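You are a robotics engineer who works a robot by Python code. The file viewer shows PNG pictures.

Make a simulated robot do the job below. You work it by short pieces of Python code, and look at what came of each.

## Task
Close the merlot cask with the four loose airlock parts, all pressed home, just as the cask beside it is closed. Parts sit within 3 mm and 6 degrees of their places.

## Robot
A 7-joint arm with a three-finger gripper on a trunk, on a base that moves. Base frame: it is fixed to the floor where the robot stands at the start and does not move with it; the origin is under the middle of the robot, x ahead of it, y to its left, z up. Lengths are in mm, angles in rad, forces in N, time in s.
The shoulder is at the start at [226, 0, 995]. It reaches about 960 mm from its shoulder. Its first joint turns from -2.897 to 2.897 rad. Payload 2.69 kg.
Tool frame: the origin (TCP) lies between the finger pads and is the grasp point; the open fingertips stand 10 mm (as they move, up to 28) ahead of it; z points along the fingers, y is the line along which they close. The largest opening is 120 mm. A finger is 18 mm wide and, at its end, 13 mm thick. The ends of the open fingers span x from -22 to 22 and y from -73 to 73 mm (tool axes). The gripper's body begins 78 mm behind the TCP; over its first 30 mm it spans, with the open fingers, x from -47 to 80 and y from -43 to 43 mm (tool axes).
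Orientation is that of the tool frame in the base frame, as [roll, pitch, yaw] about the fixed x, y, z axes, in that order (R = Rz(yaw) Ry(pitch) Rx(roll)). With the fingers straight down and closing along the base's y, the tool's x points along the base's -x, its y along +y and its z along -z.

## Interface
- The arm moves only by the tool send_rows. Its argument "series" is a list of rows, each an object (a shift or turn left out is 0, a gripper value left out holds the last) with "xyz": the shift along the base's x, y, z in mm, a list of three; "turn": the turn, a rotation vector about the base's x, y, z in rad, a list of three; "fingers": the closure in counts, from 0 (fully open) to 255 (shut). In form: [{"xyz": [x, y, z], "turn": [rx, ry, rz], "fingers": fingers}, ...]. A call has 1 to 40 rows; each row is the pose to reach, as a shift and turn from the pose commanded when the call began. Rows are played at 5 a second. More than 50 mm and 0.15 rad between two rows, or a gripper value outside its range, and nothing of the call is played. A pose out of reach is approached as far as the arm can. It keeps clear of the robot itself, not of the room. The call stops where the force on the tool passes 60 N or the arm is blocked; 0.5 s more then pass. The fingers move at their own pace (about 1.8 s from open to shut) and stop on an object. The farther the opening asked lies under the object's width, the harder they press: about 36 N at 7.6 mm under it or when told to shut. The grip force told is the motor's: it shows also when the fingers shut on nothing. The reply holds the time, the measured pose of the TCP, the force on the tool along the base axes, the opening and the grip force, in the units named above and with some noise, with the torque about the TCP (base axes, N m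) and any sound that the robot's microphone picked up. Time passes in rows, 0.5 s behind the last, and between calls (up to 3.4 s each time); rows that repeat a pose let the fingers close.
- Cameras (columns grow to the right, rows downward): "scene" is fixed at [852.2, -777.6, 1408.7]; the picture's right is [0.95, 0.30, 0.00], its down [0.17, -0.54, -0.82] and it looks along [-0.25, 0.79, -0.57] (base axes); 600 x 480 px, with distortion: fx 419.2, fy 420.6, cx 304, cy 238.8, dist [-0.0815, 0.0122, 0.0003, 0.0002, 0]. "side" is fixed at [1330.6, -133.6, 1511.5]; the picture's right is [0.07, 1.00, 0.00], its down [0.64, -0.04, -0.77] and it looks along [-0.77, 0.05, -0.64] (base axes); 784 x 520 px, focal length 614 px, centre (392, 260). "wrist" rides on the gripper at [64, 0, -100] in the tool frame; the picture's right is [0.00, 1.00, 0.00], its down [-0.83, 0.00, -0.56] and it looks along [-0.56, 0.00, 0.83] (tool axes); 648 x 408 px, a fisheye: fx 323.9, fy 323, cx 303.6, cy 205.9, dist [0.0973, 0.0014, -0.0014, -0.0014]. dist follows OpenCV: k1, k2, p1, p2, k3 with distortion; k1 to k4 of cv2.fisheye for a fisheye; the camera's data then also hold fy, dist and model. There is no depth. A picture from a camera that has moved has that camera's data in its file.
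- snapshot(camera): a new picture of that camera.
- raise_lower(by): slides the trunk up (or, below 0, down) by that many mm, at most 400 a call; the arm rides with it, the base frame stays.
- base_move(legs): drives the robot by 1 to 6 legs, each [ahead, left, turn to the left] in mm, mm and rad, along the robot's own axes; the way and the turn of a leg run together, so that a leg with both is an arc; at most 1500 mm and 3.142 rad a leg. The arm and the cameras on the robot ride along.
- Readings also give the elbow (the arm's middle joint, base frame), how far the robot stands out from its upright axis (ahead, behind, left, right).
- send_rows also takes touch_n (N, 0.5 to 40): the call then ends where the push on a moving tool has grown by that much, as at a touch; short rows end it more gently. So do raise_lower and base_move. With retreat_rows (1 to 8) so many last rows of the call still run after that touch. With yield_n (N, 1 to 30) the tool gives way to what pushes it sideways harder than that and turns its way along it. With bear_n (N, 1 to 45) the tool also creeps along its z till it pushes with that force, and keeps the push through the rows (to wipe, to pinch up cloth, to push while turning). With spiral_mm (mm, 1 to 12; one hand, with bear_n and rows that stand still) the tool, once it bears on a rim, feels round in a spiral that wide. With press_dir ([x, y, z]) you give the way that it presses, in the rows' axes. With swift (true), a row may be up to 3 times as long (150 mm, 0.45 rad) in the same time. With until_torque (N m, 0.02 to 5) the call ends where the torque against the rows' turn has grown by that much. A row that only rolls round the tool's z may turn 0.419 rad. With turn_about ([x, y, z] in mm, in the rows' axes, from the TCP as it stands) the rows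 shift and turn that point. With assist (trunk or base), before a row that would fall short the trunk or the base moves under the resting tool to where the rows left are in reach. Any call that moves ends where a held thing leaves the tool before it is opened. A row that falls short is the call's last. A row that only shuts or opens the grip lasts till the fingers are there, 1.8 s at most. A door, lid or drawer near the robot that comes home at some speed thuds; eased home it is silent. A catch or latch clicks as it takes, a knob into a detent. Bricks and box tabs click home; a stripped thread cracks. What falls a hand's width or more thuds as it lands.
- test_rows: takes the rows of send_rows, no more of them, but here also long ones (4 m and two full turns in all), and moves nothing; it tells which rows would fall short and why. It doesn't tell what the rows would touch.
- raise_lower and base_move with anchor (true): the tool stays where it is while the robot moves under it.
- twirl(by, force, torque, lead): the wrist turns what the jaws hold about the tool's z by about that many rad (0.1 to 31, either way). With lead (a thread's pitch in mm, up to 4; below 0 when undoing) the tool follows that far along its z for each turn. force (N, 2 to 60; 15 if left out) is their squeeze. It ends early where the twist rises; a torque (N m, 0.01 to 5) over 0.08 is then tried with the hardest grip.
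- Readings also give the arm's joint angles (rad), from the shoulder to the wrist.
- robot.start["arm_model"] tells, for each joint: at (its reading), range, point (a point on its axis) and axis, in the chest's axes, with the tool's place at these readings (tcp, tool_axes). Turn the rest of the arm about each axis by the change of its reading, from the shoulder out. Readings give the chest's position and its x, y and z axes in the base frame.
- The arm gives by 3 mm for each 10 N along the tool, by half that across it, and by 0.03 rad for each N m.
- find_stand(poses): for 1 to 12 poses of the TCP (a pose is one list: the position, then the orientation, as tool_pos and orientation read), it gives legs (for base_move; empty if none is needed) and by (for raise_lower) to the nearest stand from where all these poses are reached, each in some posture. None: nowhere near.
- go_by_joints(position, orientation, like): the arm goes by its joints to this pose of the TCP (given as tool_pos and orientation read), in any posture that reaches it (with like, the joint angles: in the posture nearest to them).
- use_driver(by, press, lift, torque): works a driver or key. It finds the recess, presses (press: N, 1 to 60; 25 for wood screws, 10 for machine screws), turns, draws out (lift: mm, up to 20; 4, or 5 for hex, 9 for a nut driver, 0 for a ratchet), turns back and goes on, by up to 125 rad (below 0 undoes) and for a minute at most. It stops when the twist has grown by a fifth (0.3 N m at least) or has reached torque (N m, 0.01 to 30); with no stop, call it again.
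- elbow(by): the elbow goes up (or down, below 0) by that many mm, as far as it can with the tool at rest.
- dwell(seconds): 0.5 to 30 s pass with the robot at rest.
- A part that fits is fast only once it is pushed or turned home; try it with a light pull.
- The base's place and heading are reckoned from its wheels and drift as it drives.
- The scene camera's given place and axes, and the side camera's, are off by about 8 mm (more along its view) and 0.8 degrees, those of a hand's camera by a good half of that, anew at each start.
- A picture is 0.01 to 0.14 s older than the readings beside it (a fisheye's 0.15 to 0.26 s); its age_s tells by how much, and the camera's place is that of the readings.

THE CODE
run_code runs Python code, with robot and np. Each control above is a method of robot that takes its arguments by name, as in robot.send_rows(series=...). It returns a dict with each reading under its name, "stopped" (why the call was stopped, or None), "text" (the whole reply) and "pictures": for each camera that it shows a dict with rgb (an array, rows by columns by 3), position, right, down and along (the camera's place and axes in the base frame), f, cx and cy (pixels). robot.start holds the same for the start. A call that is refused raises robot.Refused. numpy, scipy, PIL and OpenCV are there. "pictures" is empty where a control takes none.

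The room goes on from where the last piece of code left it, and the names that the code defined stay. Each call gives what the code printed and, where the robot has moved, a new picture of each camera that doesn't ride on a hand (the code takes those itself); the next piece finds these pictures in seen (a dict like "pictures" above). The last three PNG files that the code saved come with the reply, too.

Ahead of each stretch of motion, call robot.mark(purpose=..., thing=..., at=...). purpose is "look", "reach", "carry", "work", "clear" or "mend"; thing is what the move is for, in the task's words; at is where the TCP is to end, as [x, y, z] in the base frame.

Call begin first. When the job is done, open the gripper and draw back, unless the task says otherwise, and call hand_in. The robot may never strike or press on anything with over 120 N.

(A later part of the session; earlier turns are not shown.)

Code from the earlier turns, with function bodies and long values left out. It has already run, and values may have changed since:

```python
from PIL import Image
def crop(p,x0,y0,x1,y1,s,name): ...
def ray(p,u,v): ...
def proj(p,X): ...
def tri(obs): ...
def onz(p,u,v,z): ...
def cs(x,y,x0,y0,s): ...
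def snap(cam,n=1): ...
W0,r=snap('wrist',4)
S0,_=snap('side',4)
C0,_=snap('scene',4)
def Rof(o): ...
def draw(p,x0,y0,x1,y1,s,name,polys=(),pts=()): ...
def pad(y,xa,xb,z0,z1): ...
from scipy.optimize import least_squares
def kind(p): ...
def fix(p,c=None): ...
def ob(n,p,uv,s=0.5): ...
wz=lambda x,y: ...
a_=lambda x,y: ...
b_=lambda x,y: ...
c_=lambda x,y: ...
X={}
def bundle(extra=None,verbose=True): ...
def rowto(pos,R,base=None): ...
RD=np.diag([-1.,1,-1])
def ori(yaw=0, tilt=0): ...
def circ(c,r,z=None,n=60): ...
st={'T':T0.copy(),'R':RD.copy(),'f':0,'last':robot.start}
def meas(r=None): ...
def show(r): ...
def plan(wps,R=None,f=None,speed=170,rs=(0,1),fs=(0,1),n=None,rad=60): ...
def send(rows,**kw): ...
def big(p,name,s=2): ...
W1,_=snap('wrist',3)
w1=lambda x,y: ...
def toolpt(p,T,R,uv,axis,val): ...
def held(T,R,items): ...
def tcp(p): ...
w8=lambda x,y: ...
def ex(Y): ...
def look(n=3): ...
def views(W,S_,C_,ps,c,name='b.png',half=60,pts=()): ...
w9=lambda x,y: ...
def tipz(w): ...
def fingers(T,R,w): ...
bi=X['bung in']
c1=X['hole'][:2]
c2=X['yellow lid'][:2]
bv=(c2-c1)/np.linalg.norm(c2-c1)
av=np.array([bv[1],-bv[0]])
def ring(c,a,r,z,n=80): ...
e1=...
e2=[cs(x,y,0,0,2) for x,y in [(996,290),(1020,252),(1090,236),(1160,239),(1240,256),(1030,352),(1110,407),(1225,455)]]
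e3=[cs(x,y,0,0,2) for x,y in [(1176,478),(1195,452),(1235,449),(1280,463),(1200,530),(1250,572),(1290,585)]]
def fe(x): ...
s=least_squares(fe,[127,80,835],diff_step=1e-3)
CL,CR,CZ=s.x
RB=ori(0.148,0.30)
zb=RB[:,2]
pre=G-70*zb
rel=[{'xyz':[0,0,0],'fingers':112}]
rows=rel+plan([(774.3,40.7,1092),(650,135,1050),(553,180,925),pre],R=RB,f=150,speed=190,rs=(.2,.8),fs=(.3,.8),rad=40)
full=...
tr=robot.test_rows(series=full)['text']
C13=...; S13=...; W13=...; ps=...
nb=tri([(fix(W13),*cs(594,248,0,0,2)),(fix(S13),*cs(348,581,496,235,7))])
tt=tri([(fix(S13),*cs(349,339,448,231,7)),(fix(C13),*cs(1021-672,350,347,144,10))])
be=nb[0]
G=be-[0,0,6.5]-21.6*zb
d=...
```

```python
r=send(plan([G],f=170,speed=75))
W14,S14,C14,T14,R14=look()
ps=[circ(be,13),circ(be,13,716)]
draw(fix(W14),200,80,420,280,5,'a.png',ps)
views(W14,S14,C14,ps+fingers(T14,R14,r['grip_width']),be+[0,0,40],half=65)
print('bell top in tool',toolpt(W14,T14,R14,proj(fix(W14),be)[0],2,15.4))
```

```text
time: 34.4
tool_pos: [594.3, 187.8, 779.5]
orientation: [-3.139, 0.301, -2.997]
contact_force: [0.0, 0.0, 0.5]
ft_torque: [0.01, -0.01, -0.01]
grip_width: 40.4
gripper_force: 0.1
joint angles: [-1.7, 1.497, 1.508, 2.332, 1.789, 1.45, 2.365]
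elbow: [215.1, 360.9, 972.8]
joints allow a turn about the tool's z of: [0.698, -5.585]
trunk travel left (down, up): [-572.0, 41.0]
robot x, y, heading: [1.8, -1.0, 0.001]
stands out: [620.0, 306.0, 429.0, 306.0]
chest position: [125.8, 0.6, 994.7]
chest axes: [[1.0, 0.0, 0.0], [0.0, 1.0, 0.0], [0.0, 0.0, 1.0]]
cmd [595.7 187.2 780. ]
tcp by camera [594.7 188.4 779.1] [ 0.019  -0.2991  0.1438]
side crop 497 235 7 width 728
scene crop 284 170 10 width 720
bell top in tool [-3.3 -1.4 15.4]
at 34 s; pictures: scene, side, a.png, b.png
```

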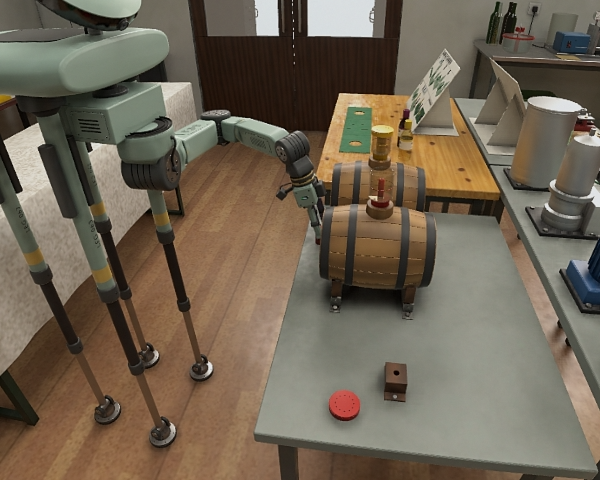

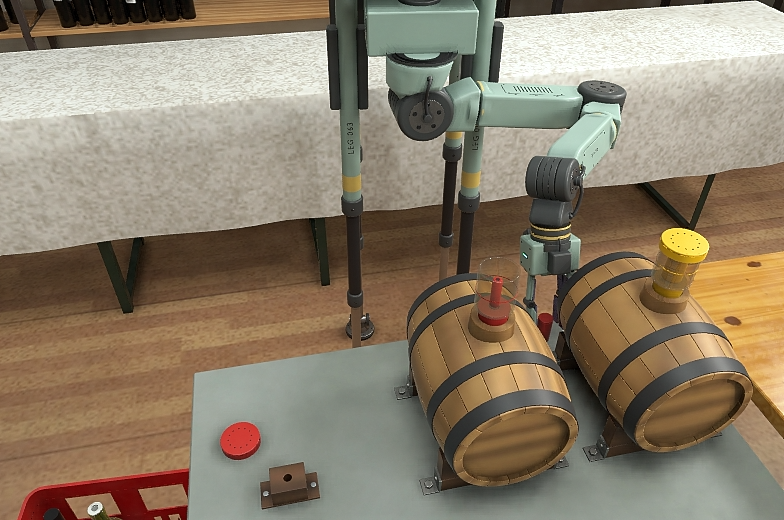

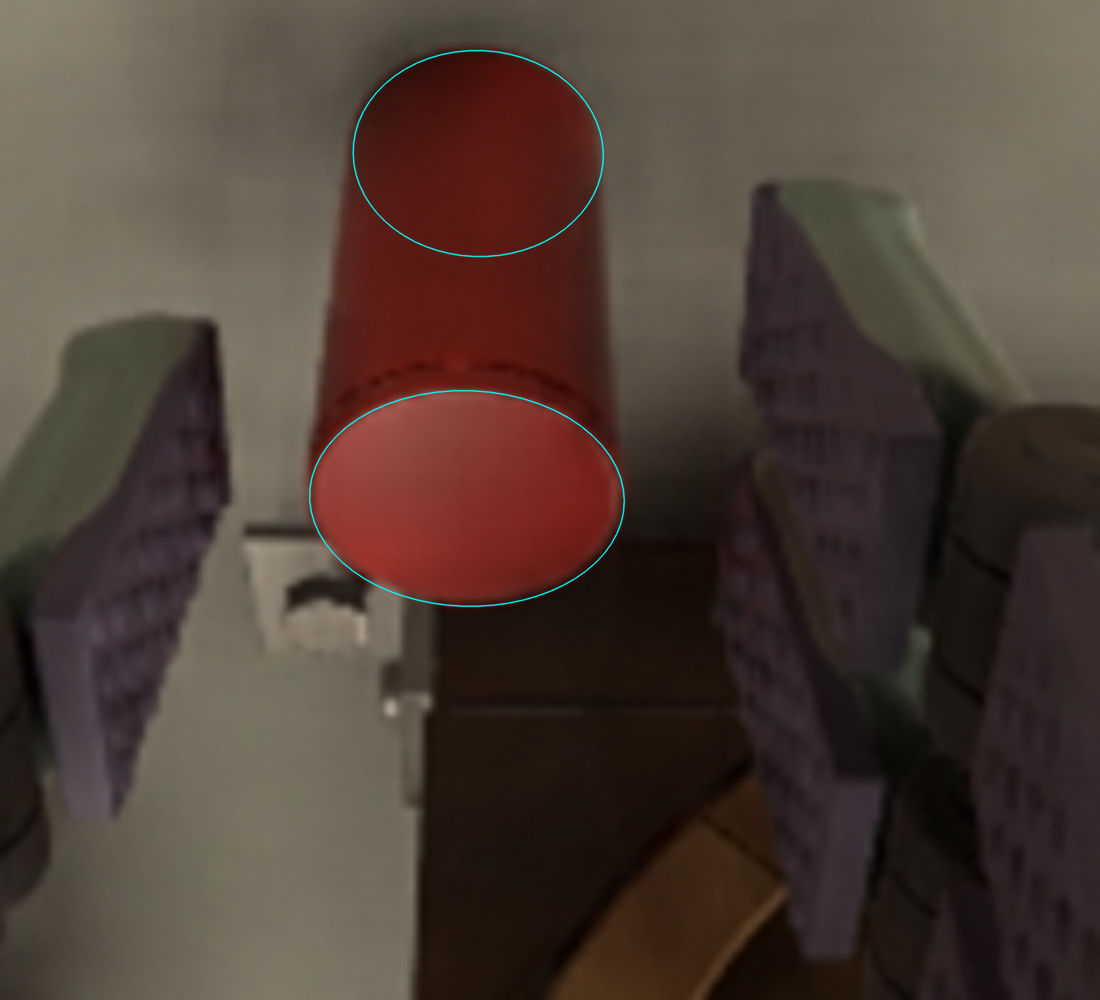

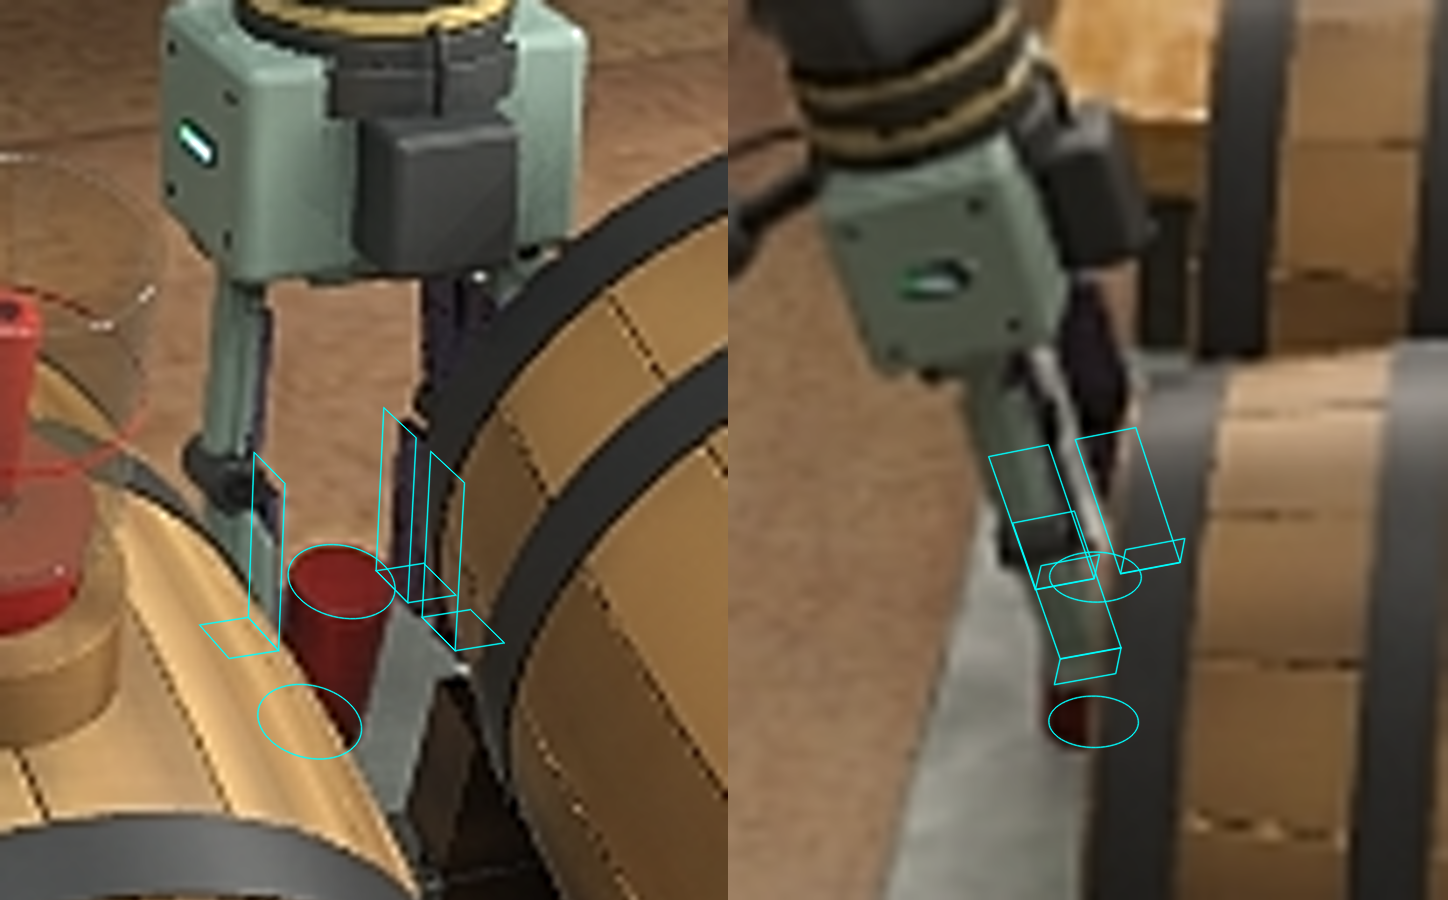

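```python
d=[1.0,-1.15,0.2]
r=send([{'xyz':d,'fingers':185},{'xyz':d,'fingers':200},{'xyz':d,'fingers':212},{'xyz':d,'fingers':212}])
W15,S15,C15,T15,R15=look()
draw(fix(W15),200,80,420,280,5,'a.png',ps)
```

```text
time: 35.7
tool_pos: [596.2, 186.8, 779.8]
orientation: [-3.139, 0.299, -2.997]
contact_force: [0.3, 0.4, 0.1]
mean force: [0.0, -0.11, 0.12]
ft_torque: [-0.01, 0.0, 0.01]
grip_width: 25.5
gripper_force: 21.3
joint angles: [-1.693, 1.497, 1.508, 2.328, 1.789, 1.452, 2.361]
elbow: [214.5, 359.8, 971.6]
joints allow a turn about the tool's z of: [0.698, -5.585]
trunk travel left (down, up): [-572.0, 41.0]
robot x, y, heading: [1.8, -1.0, 0.001]
stands out: [623.0, 306.0, 429.0, 306.0]
chest position: [125.8, 0.6, 994.7]
chest axes: [[1.0, 0.0, 0.0], [0.0, 1.0, 0.0], [0.0, 0.0, 1.0]]
cmd [596.7 186.  780.2]
tcp by camera [596.5 186.8 780.9] [ 0.018  -0.2997  0.1437]
at 36 s; pictures: scene, side, a.png
```

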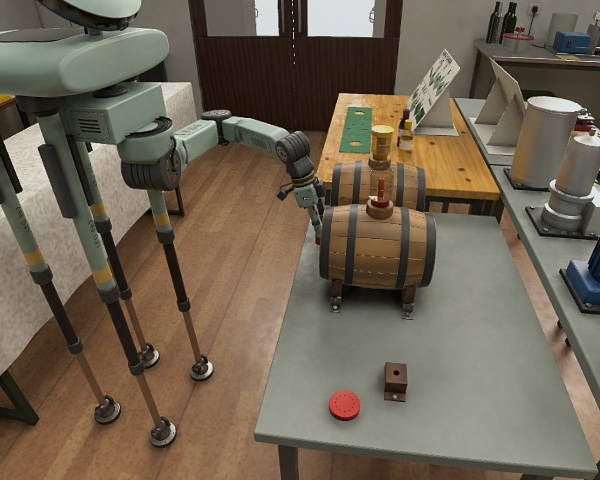

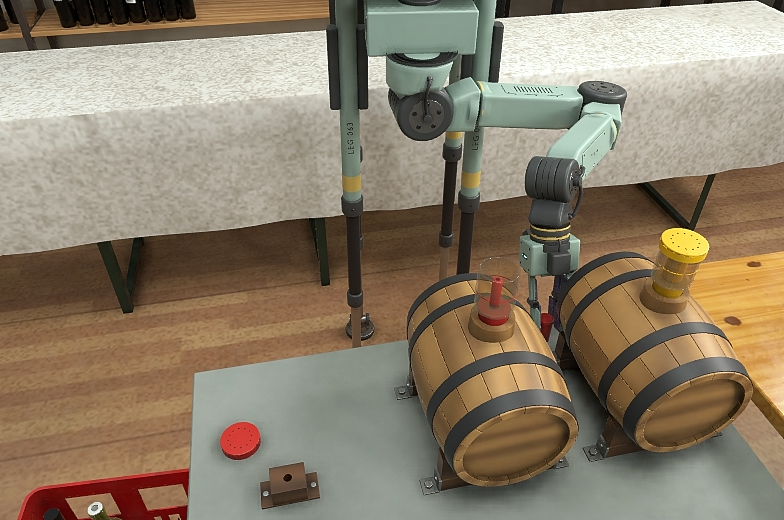

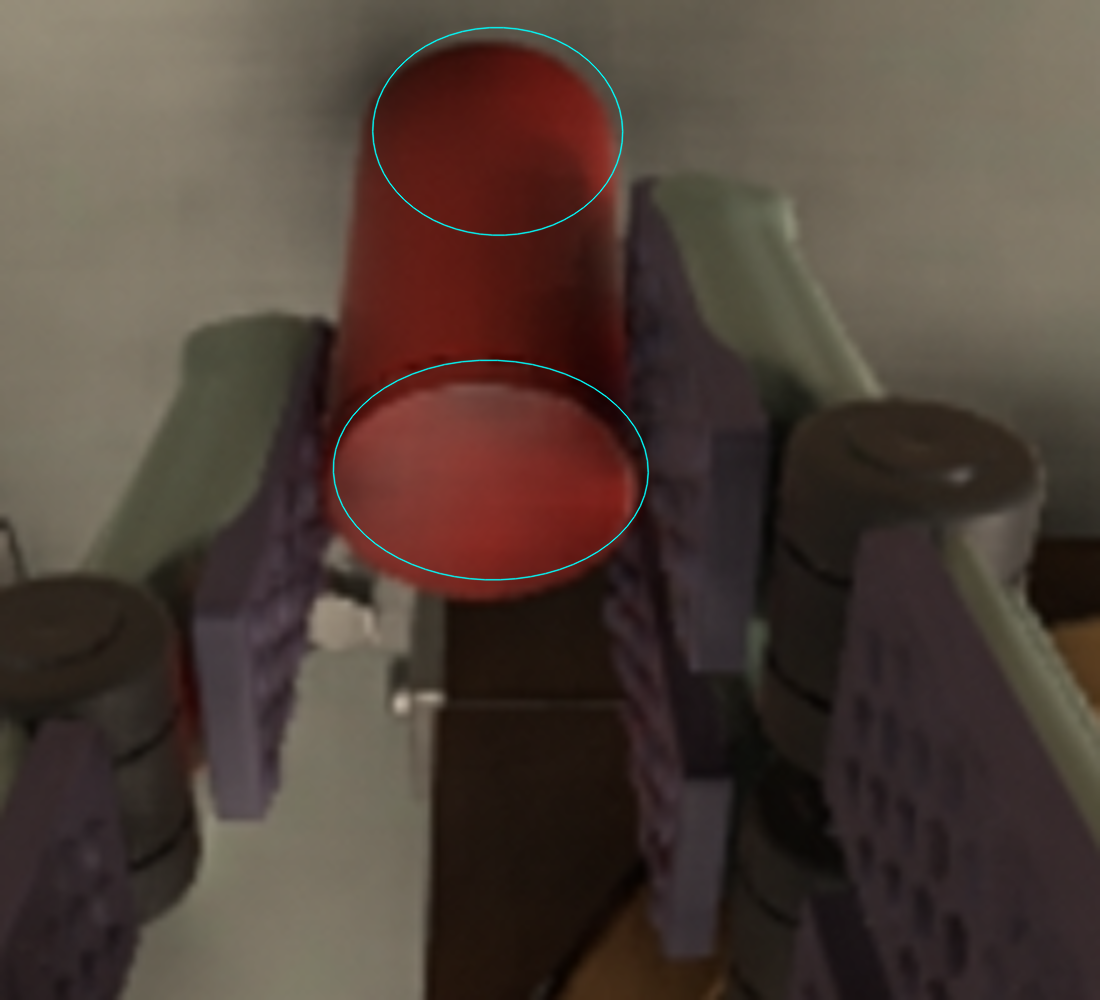

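```python
off=be-G;print('bell top rel TCP',off)
tgt=np.array([774.4-off[0],40.5-off[1],1098.])
robot.mark(purpose='carry',thing='airlock bell (inner cap)',at=[float(tgt[0]),float(tgt[1]),1063])
rows=plan([st['T']-110*zb,(580,165,1010),(690,85,1122),(tgt[0],tgt[1],1122),tgt],speed=180,rad=50)
print(robot.test_rows(series=rows)['text'])
r=send(rows)
W16,S16,C16,T16,R16=look()
bt=T16+off;tb=tt[0]
ps=[circ(bt,13),circ(bt,13,bt[2]-49.5),circ(tb,26,1027.5),circ(tb,5)]
draw(fix(W16),180,30,440,280,4,'a.png',ps)
views(W16,S16,C16,ps,tb+[0,0,25],half=60)
```

```text
bell top rel TCP [  6.31345477   0.94127392 -14.13526817]
every row is in reach
time: 39.4
tool_pos: [766.1, 39.9, 1099.0]
orientation: [-3.139, 0.301, -2.997]
contact_force: [0.5, 0.0, -0.6]
ft_torque: [0.04, 0.03, -0.02]
grip_width: 25.5
gripper_force: 21.5
joint angles: [-0.937, 2.051, 1.178, 1.497, 1.318, 1.756, 2.309]
elbow: [438.9, 231.8, 1176.3]
joints allow a turn about the tool's z of: [0.698, -5.236]
trunk travel left (down, up): [-572.0, 41.0]
robot x, y, heading: [1.8, -1.0, 0.001]
stands out: [794.0, 306.0, 306.0, 306.0]
chest position: [125.8, 0.6, 994.9]
chest axes: [[1.0, 0.0, 0.0], [0.0, 1.0, 0.0], [0.0, 0.0, 1.0]]
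cmd [ 768.1   39.6 1098. ]
tcp by camera [ 767.    40.8 1098. ] [ 0.019  -0.2993  0.1431]
side crop 451 203 7 width 672
scene crop 348 125 10 width 670
at 39 s; pictures: scene, side, a.png, b.png
```

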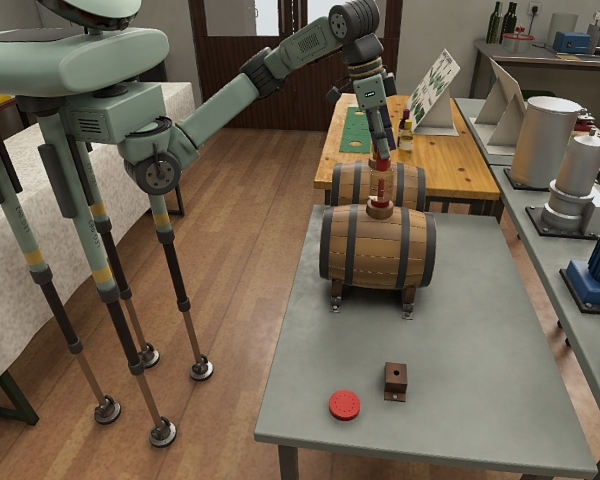

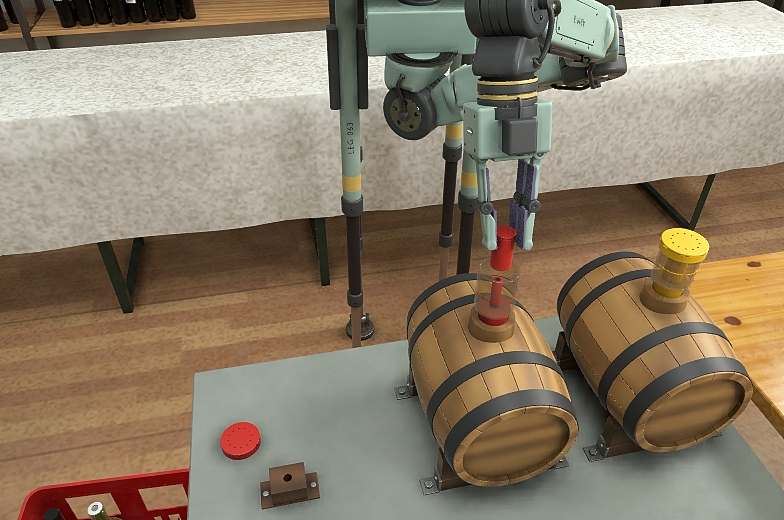

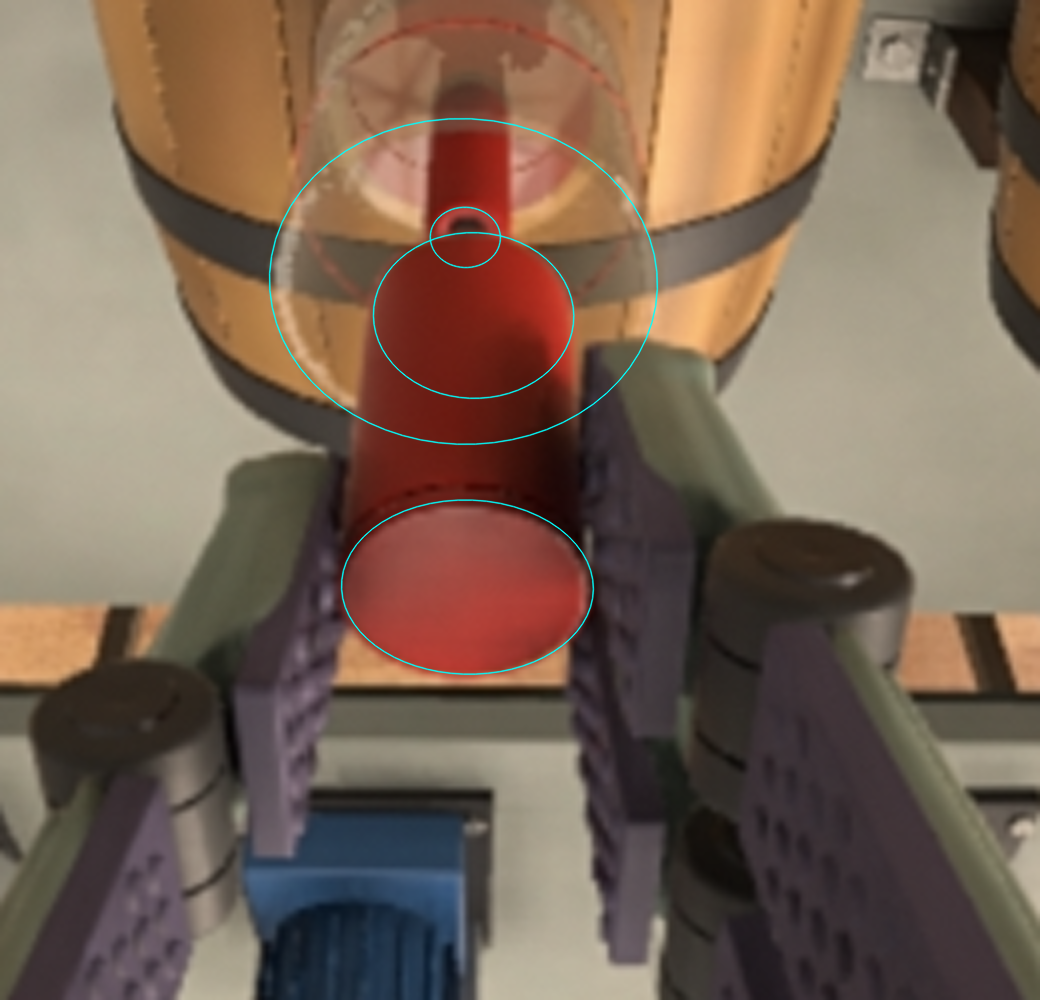

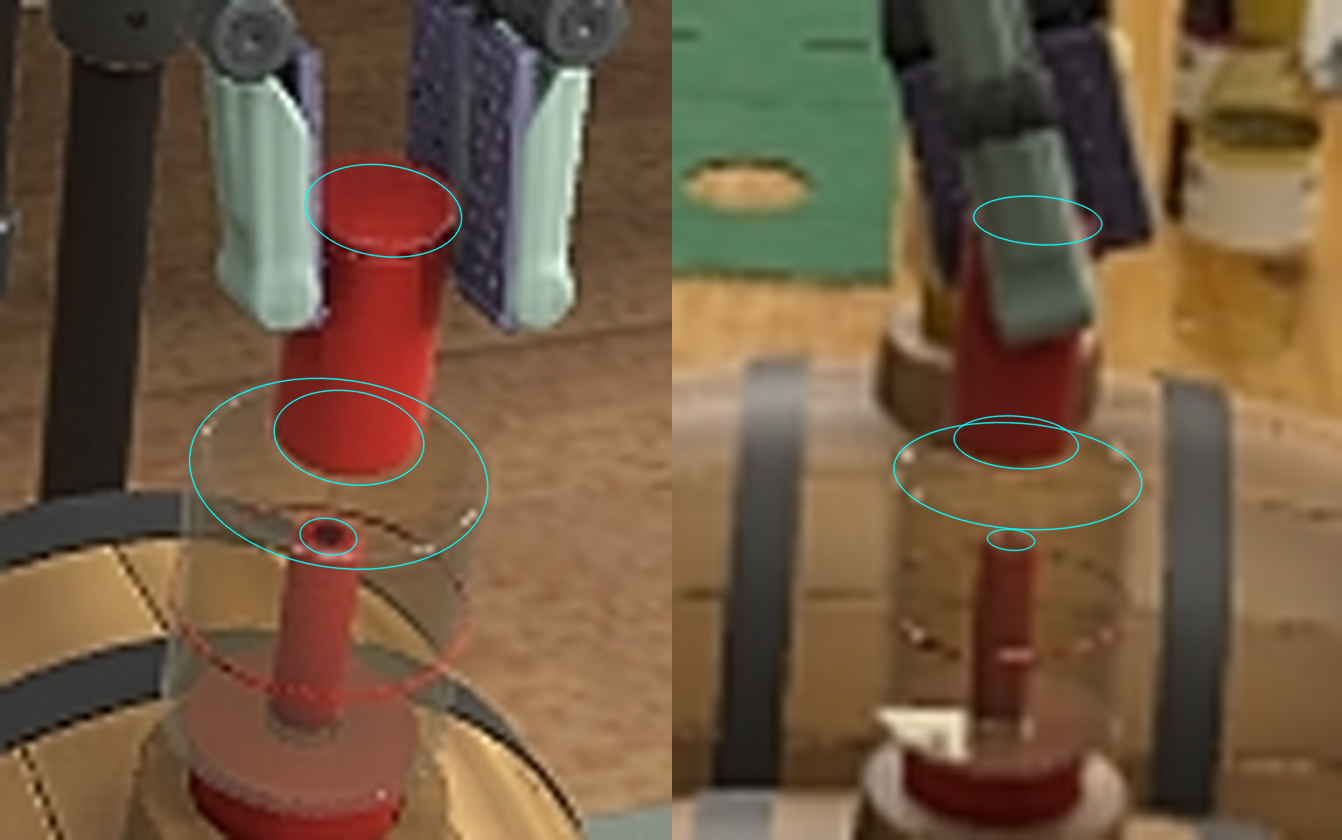

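```python
rows=[{'xyz':[1.2,-.9,float(-z)]} for z in [5,10,15,20,25,30,34,36.5]]
r=send(rows,touch_n=3)
W17,S17,C17,T17,R17=look()
bt=np.array([tb[0],tb[1],T17[2]+off[2]+2])
ps=[circ(bt,13),circ(bt,13,bt[2]-49.5),circ(tb,26,1027.5)]
draw(fix(W17),180,30,440,280,4,'a.png',ps)
views(W17,S17,C17,ps,tb+[0,0,10],half=60)
views(W17,S17,C17,[],tb+[0,0,10],name='c.png',half=60)
```

```text
time: 41.7
tool_pos: [768.7, 40.6, 1065.7]
orientation: [-3.139, 0.301, -2.997]
contact_force: [0.8, 0.4, 1.7]
ft_torque: [0.03, 0.01, 0.01]
grip_width: 25.5
gripper_force: 21.9
joint angles: [-0.956, 2.005, 1.206, 1.573, 1.347, 1.71, 2.276]
elbow: [438.3, 244.9, 1160.7]
joints allow a turn about the tool's z of: [0.698, -5.236]
trunk travel left (down, up): [-572.0, 41.0]
robot x, y, heading: [1.8, -1.0, 0.001]
stands out: [796.0, 306.0, 314.0, 306.0]
chest position: [125.7, 0.6, 994.9]
chest axes: [[1.0, 0.0, 0.0001], [0.0, 1.0, 0.0], [-0.0001, 0.0, 1.0]]
stopped in row 8: the force on the tool changed by as much as was asked; the commanded pose now lies on the row's line, as far along as the tool got
cmd [ 768.7   40.6 1065.7]
tcp by camera [ 769.7   39.8 1064.4] [ 0.0206 -0.2986  0.1441]
side crop 450 213 7 width 672
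scene crop 348 132 10 width 670
side crop 450 213 7 width 672
scene crop 348 132 10 width 670
at 42 s; pictures: scene, side, a.png, b.png, c.png
```

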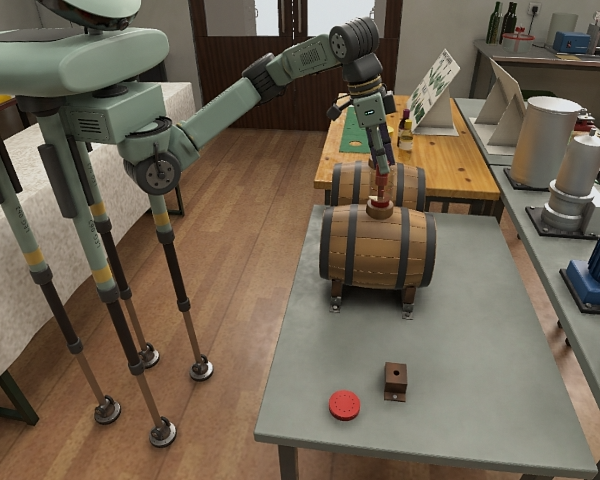

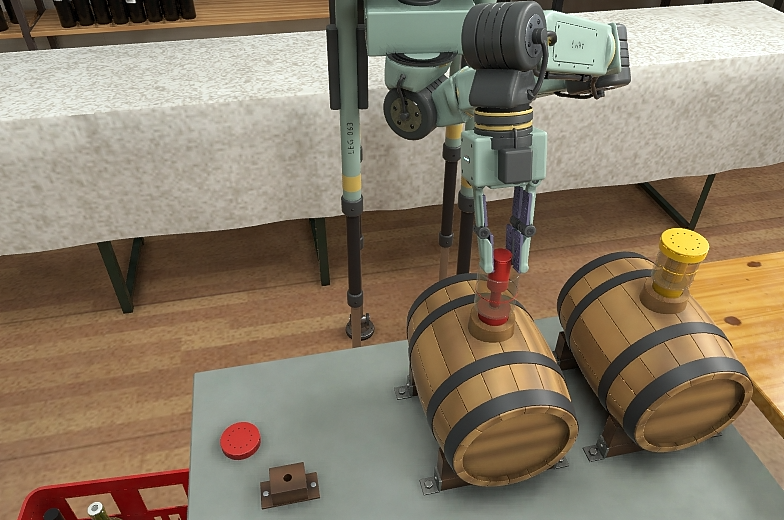

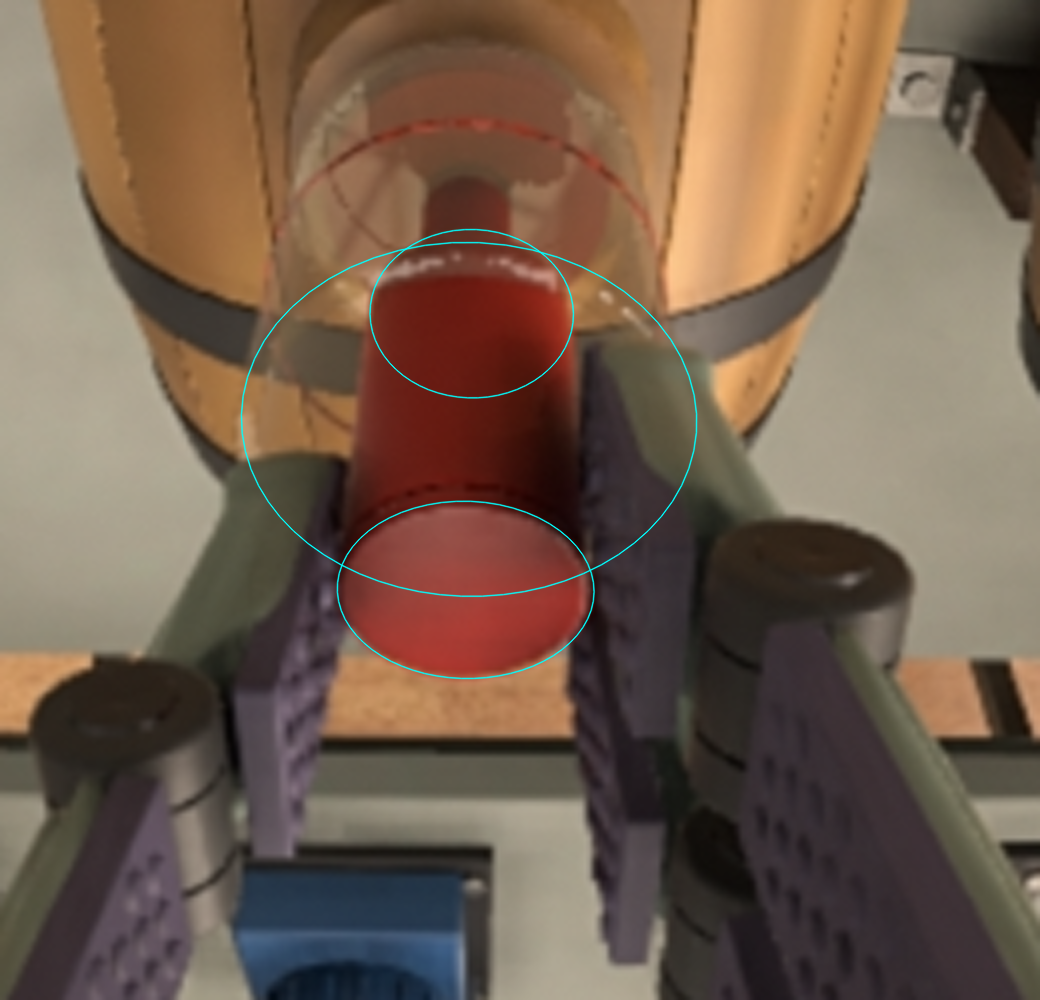

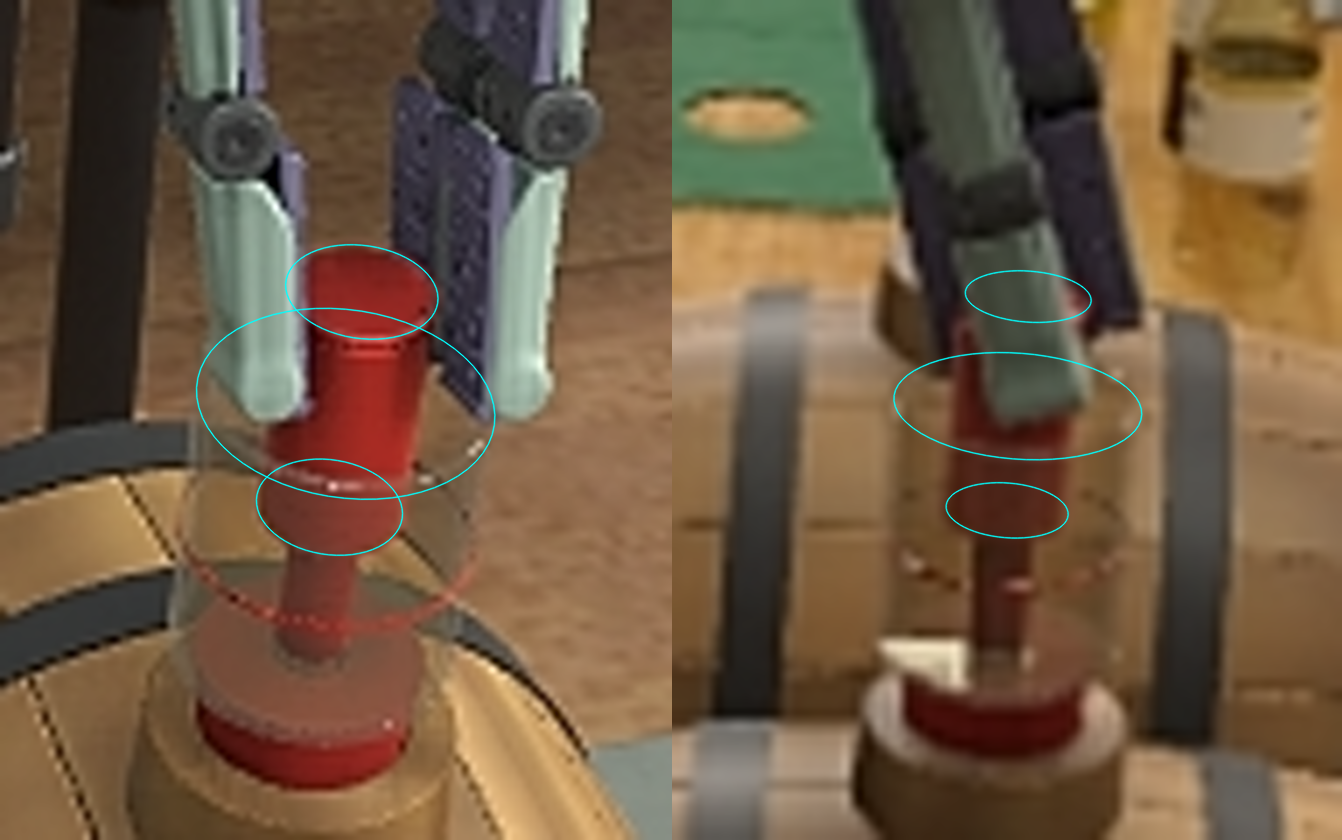

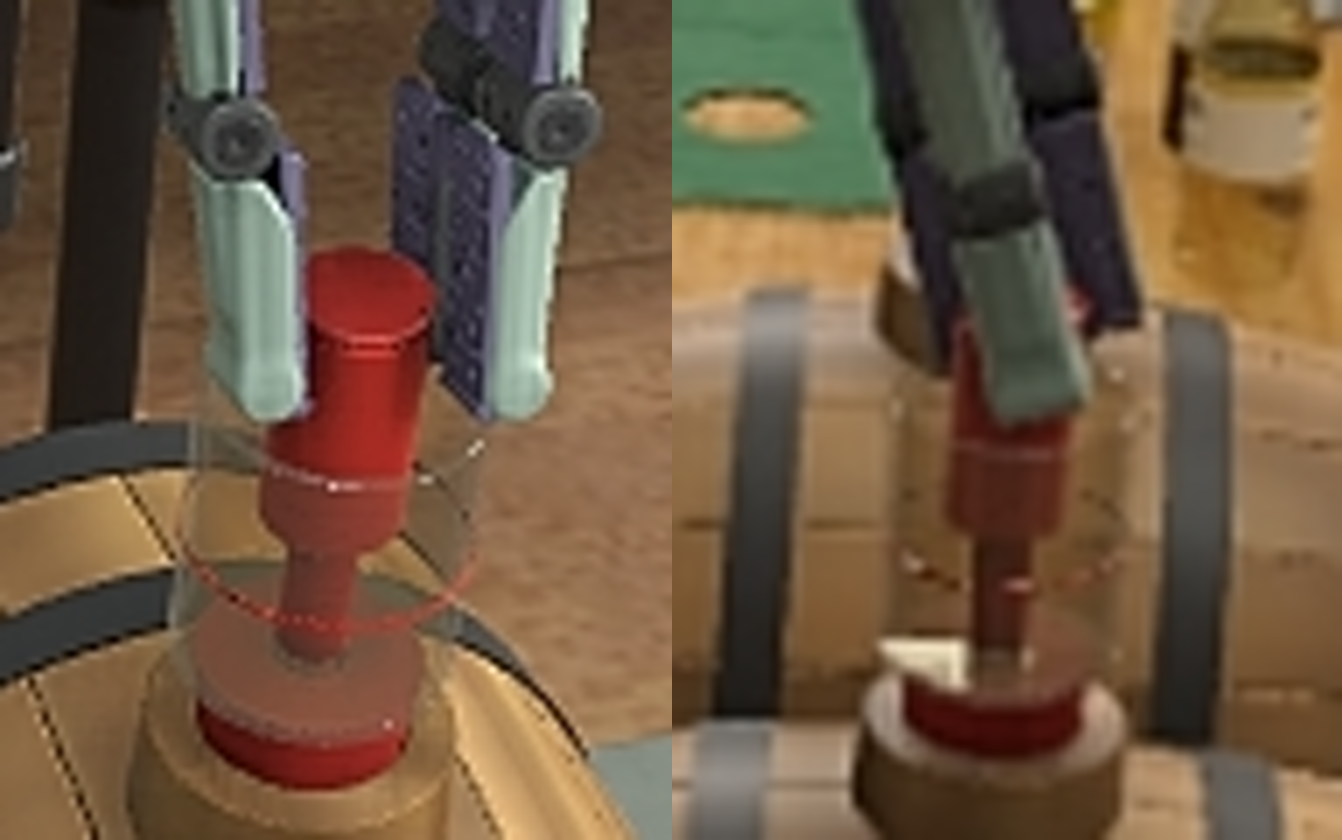

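```python
st['T']=np.array([769.3,38.7,1064.6]);st['R']=RB.copy()
robot.mark(purpose='clear',thing='airlock bell (inner cap)',at=[769,39,1075])
r=send([{'xyz':[0,0,1],'fingers':200},{'xyz':[0,0,1],'fingers':185},{'xyz':[0,0,3],'fingers':170},{'xyz':[0,0,12],'fingers':150}])
W18,S18,C18,T18,R18=look()
ps=[circ(tb,13,1018),circ(tb,13,970)]
draw(fix(W18),180,30,440,280,4,'a.png',ps)
views(W18,S18,C18,ps,tb+[0,0,0],half=60)
views(W18,S18,C18,[],tb+[0,0,0],name='c.png',half=60)
```

```text
time: 42.9
tool_pos: [769.4, 37.3, 1076.8]
orientation: [-3.14, 0.297, -2.992]
contact_force: [-0.6, -0.4, 0.0]
ft_torque: [0.02, 0.03, 0.0]
grip_width: 49.7
gripper_force: 0.0
joint angles: [-0.942, 2.025, 1.199, 1.543, 1.337, 1.728, 2.279]
elbow: [438.6, 239.9, 1162.8]
joints allow a turn about the tool's z of: [0.698, -5.236]
trunk travel left (down, up): [-572.0, 41.0]
robot x, y, heading: [1.8, -1.0, 0.001]
stands out: [794.0, 306.0, 309.0, 306.0]
chest position: [125.7, 0.6, 995.0]
chest axes: [[1.0, 0.0, 0.0001], [0.0, 1.0, 0.0001], [-0.0001, -0.0001, 1.0]]
cmd [ 769.3   38.7 1076.6]
tcp by camera [ 769.6   39.7 1075.3] [ 0.0211 -0.2969  0.151 ]
side crop 449 219 7 width 672
scene crop 347 136 10 width 670
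side crop 449 219 7 width 672
scene crop 347 136 10 width 670
at 43 s; pictures: scene, side, a.png, b.png, c.png
```

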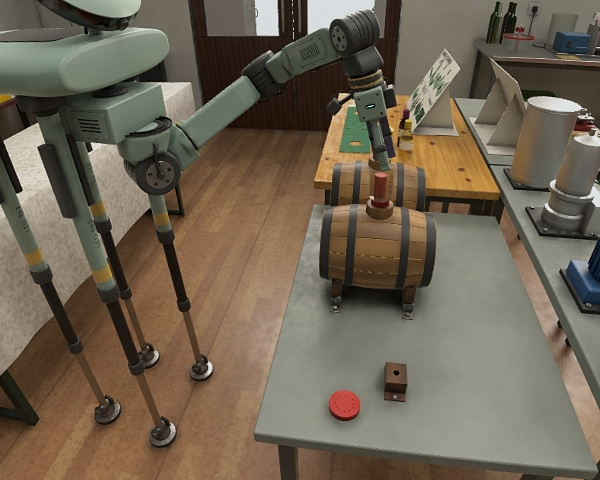

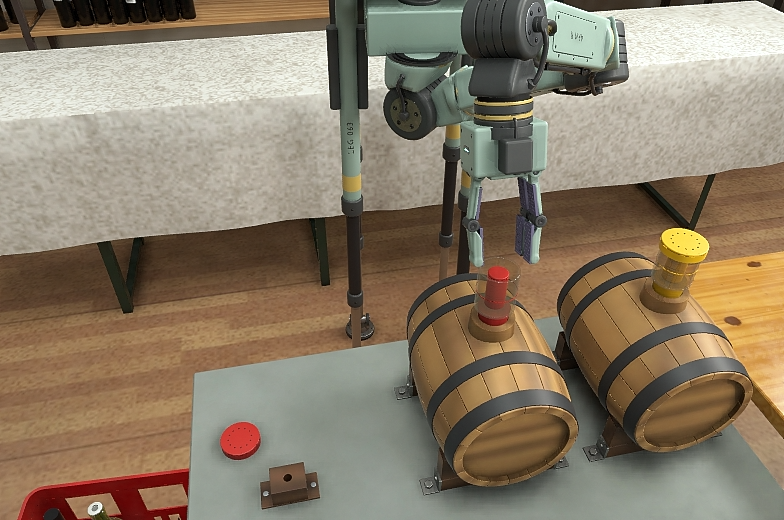

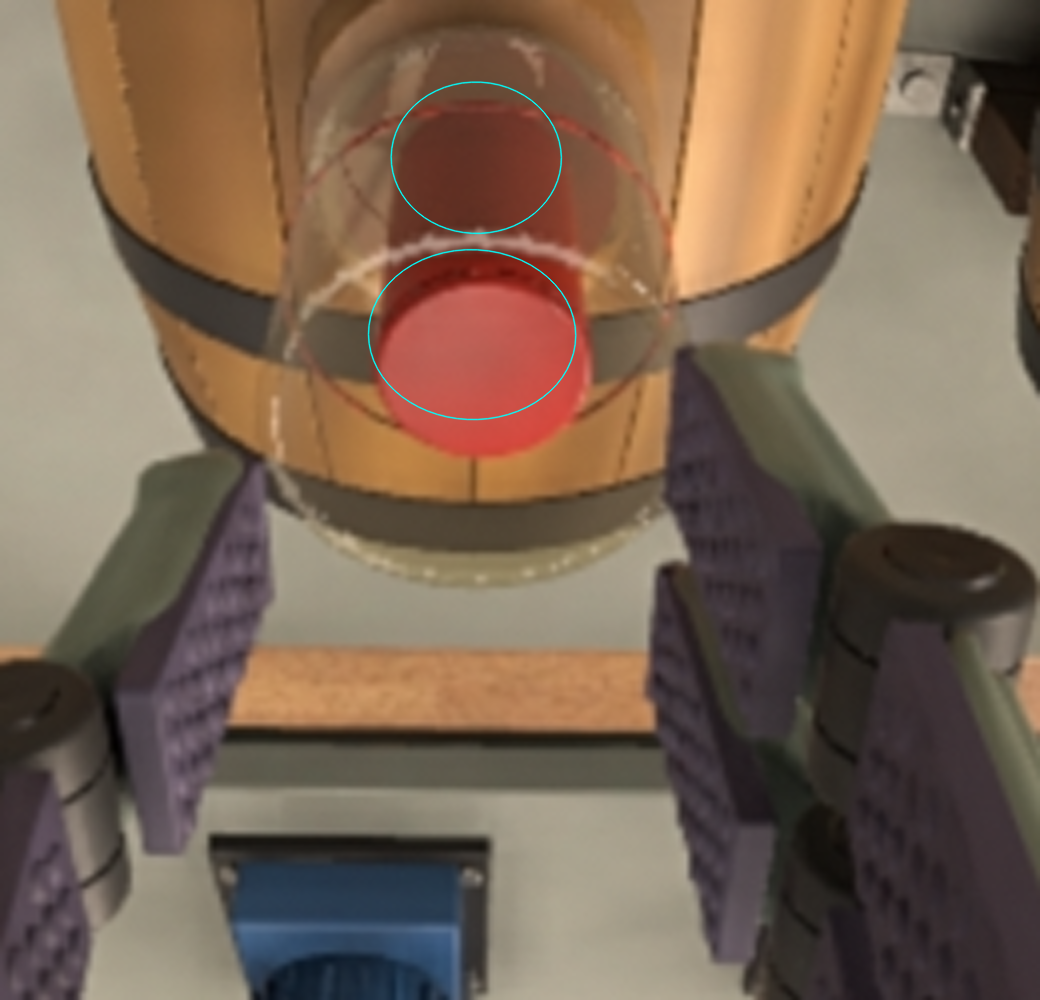

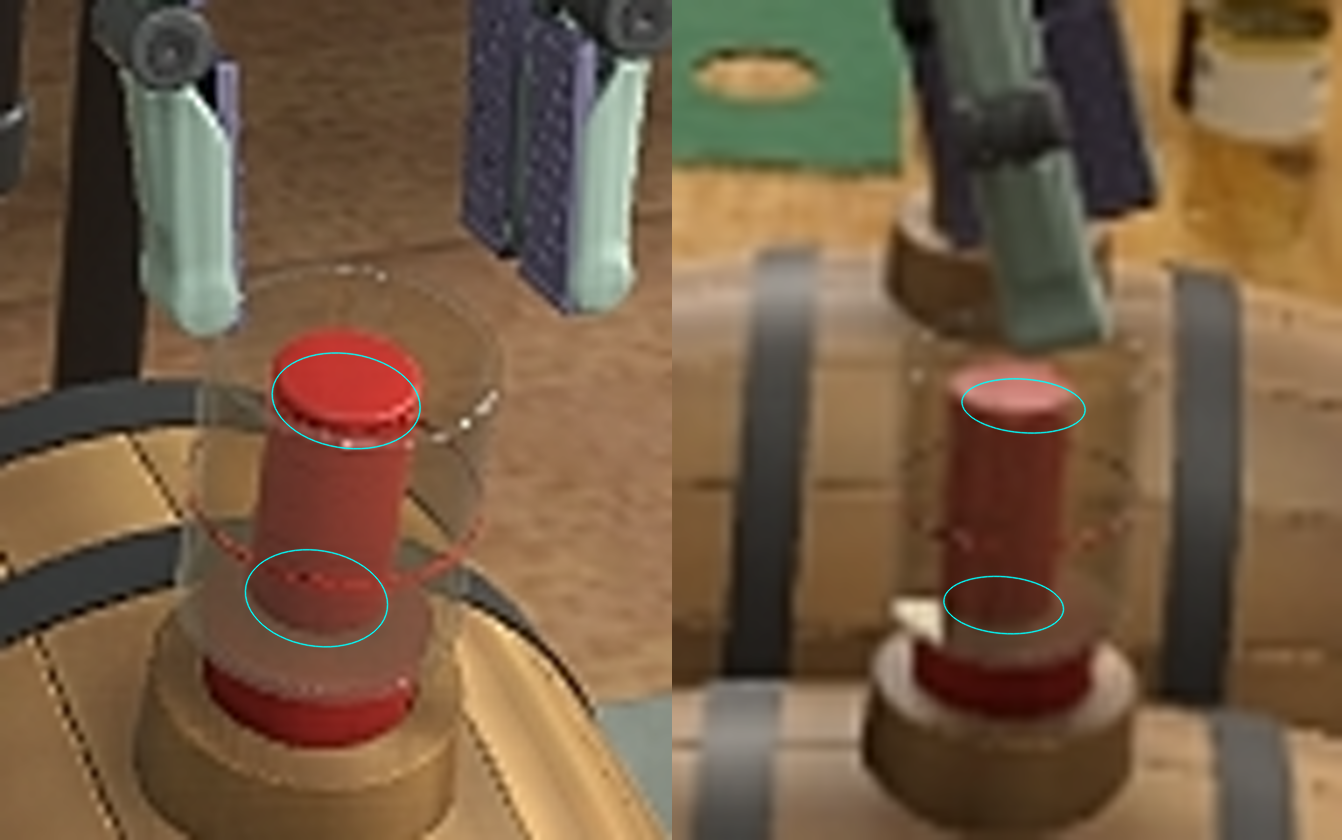

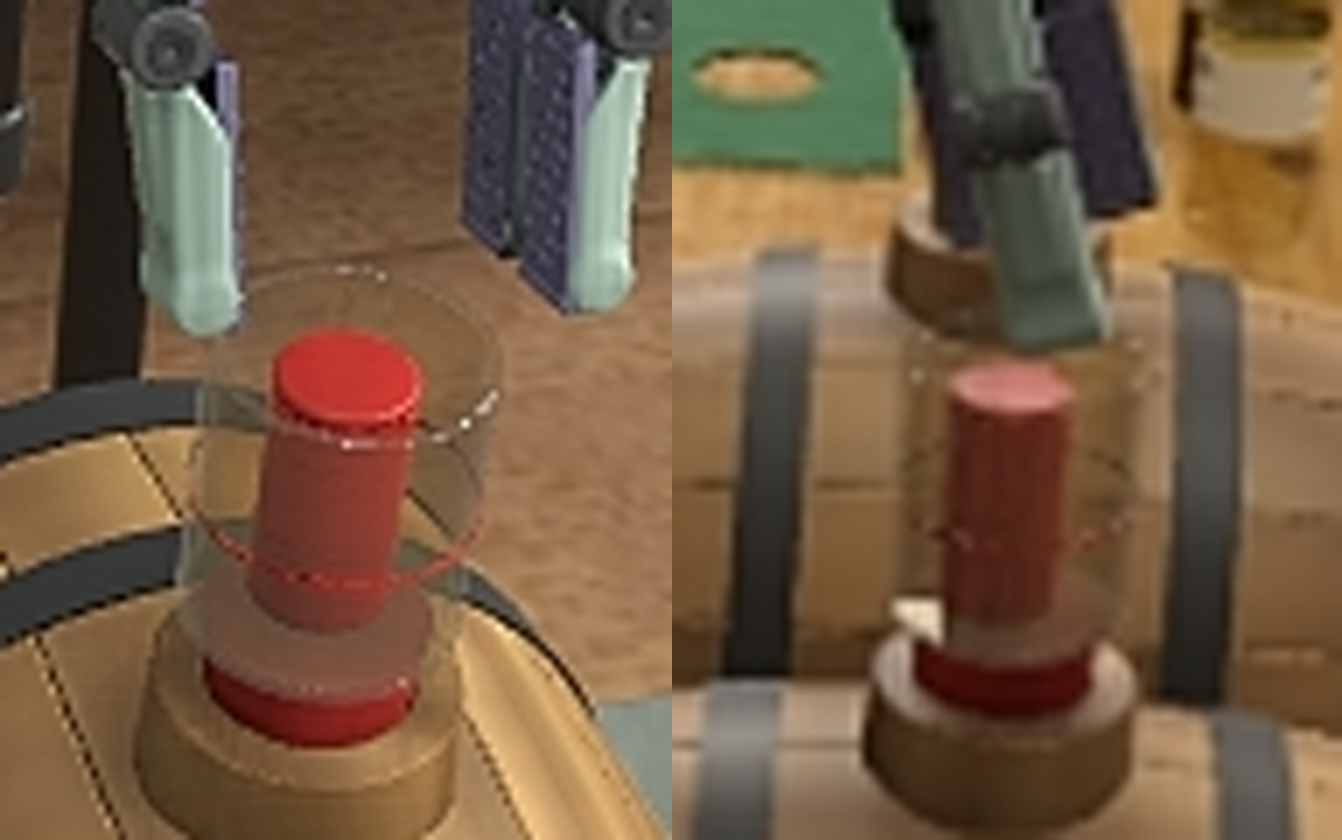

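```python
C18,_=snap('scene',12);S18,_=snap('side',8);W18,_=snap('wrist',4)
def red(p): 
    a=p['rgb'].astype(float);return (a[...,0]-a[...,1])/(a[...,0]+a[...,1]+10)
for nm,p in (('tube',C13),('bell',C18)):
    print(nm)
    R_=red(p)
    for v in range(174,200,3):
        print(v,np.round(R_[v,371:392]*100).astype(int))
bt=tri([(fix(S18),*cs(347,378,449,219,7)),(fix(C18),*cs(1012-672,388,347,136,10))]);print(bt)
out=[np.hstack([draw(p,360,160,402,215,14,None) for p in (C13,C18)])]
Image.fromarray(out[0]).save('a.png')
Image.fromarray(np.hstack([draw(p,468,250,528,330,11,None) for p in (S13,S18)])).save('b.png')
crop(W18,230,20,370,190,7,'c.png')
```

```text
tube
174 [14  9 14 14 14 14 14 14 14 15 15 15 14 14 14 15 15 14 14 14 14]
177 [16 16 16 16 16 16 17 17 18 18 18 18 17 16 15 15 15 15 15 15 15]
180 [15 15 17 19 18 17 19 25 43 40 35 39 42 28 22 22 17 16 15 14 14]
183 [16 15 15 15 16 16 16 28 42 42 40 42 39 24 18 16 16 15 15 15 14]
186 [18 17 17 16 17 17 18 32 39 39 40 40 35 22 19 17 16 17 16 17 16]
189 [19 20 34 27 20 19 19 36 37 39 42 42 33 22 19 20 21 17 15 22 20]
192 [13 17 17 17 18 18 18 38 37 36 38 38 29 20 18 17 17 16 16 15 15]
195 [12 19 19 20 20 18 21 39 36 32 33 34 23 20 21 21 20 18 16 14 14]
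198 [ 5  5  5  6  5  4  9 21 21 20 20 21 15 21 23 24 23 22 20 16 14]
bell
174 [13 14 15 17 16 17 20 22 23 23 22 22 23 22 22 20 18 15 14 15 15]
177 [15 16 16 21 33 35 45 40 34 31 30 32 36 39 33 24 18 15 15 15 15]
180 [15 15 18 22 30 35 36 35 38 37 38 38 38 36 36 27 18 15 15 14 14]
183 [15 15 17 24 37 38 35 35 38 36 35 37 36 36 33 23 17 15 15 14 14]
186 [17 17 19 27 34 35 34 34 37 36 36 35 35 35 30 21 17 17 16 17 16]
189 [17 18 28 38 26 29 36 37 35 35 35 34 35 34 30 23 21 18 21 23 18]
192 [15 16 19 33 38 36 34 36 37 35 36 34 34 35 25 19 17 16 15 15 14]
195 [15 18 20 36 37 33 34 35 36 33 34 34 34 32 23 20 18 16 15 13 14]
198 [ 5  4  5 16 17 17 22 24 23 23 23 21 19 19 19 20 20 19 17 15 13]
(array([ 771.8,   40.9, 1021.2]), [0.3, 0.3])
at 43 s; pictures: a.png, b.png, c.png
```

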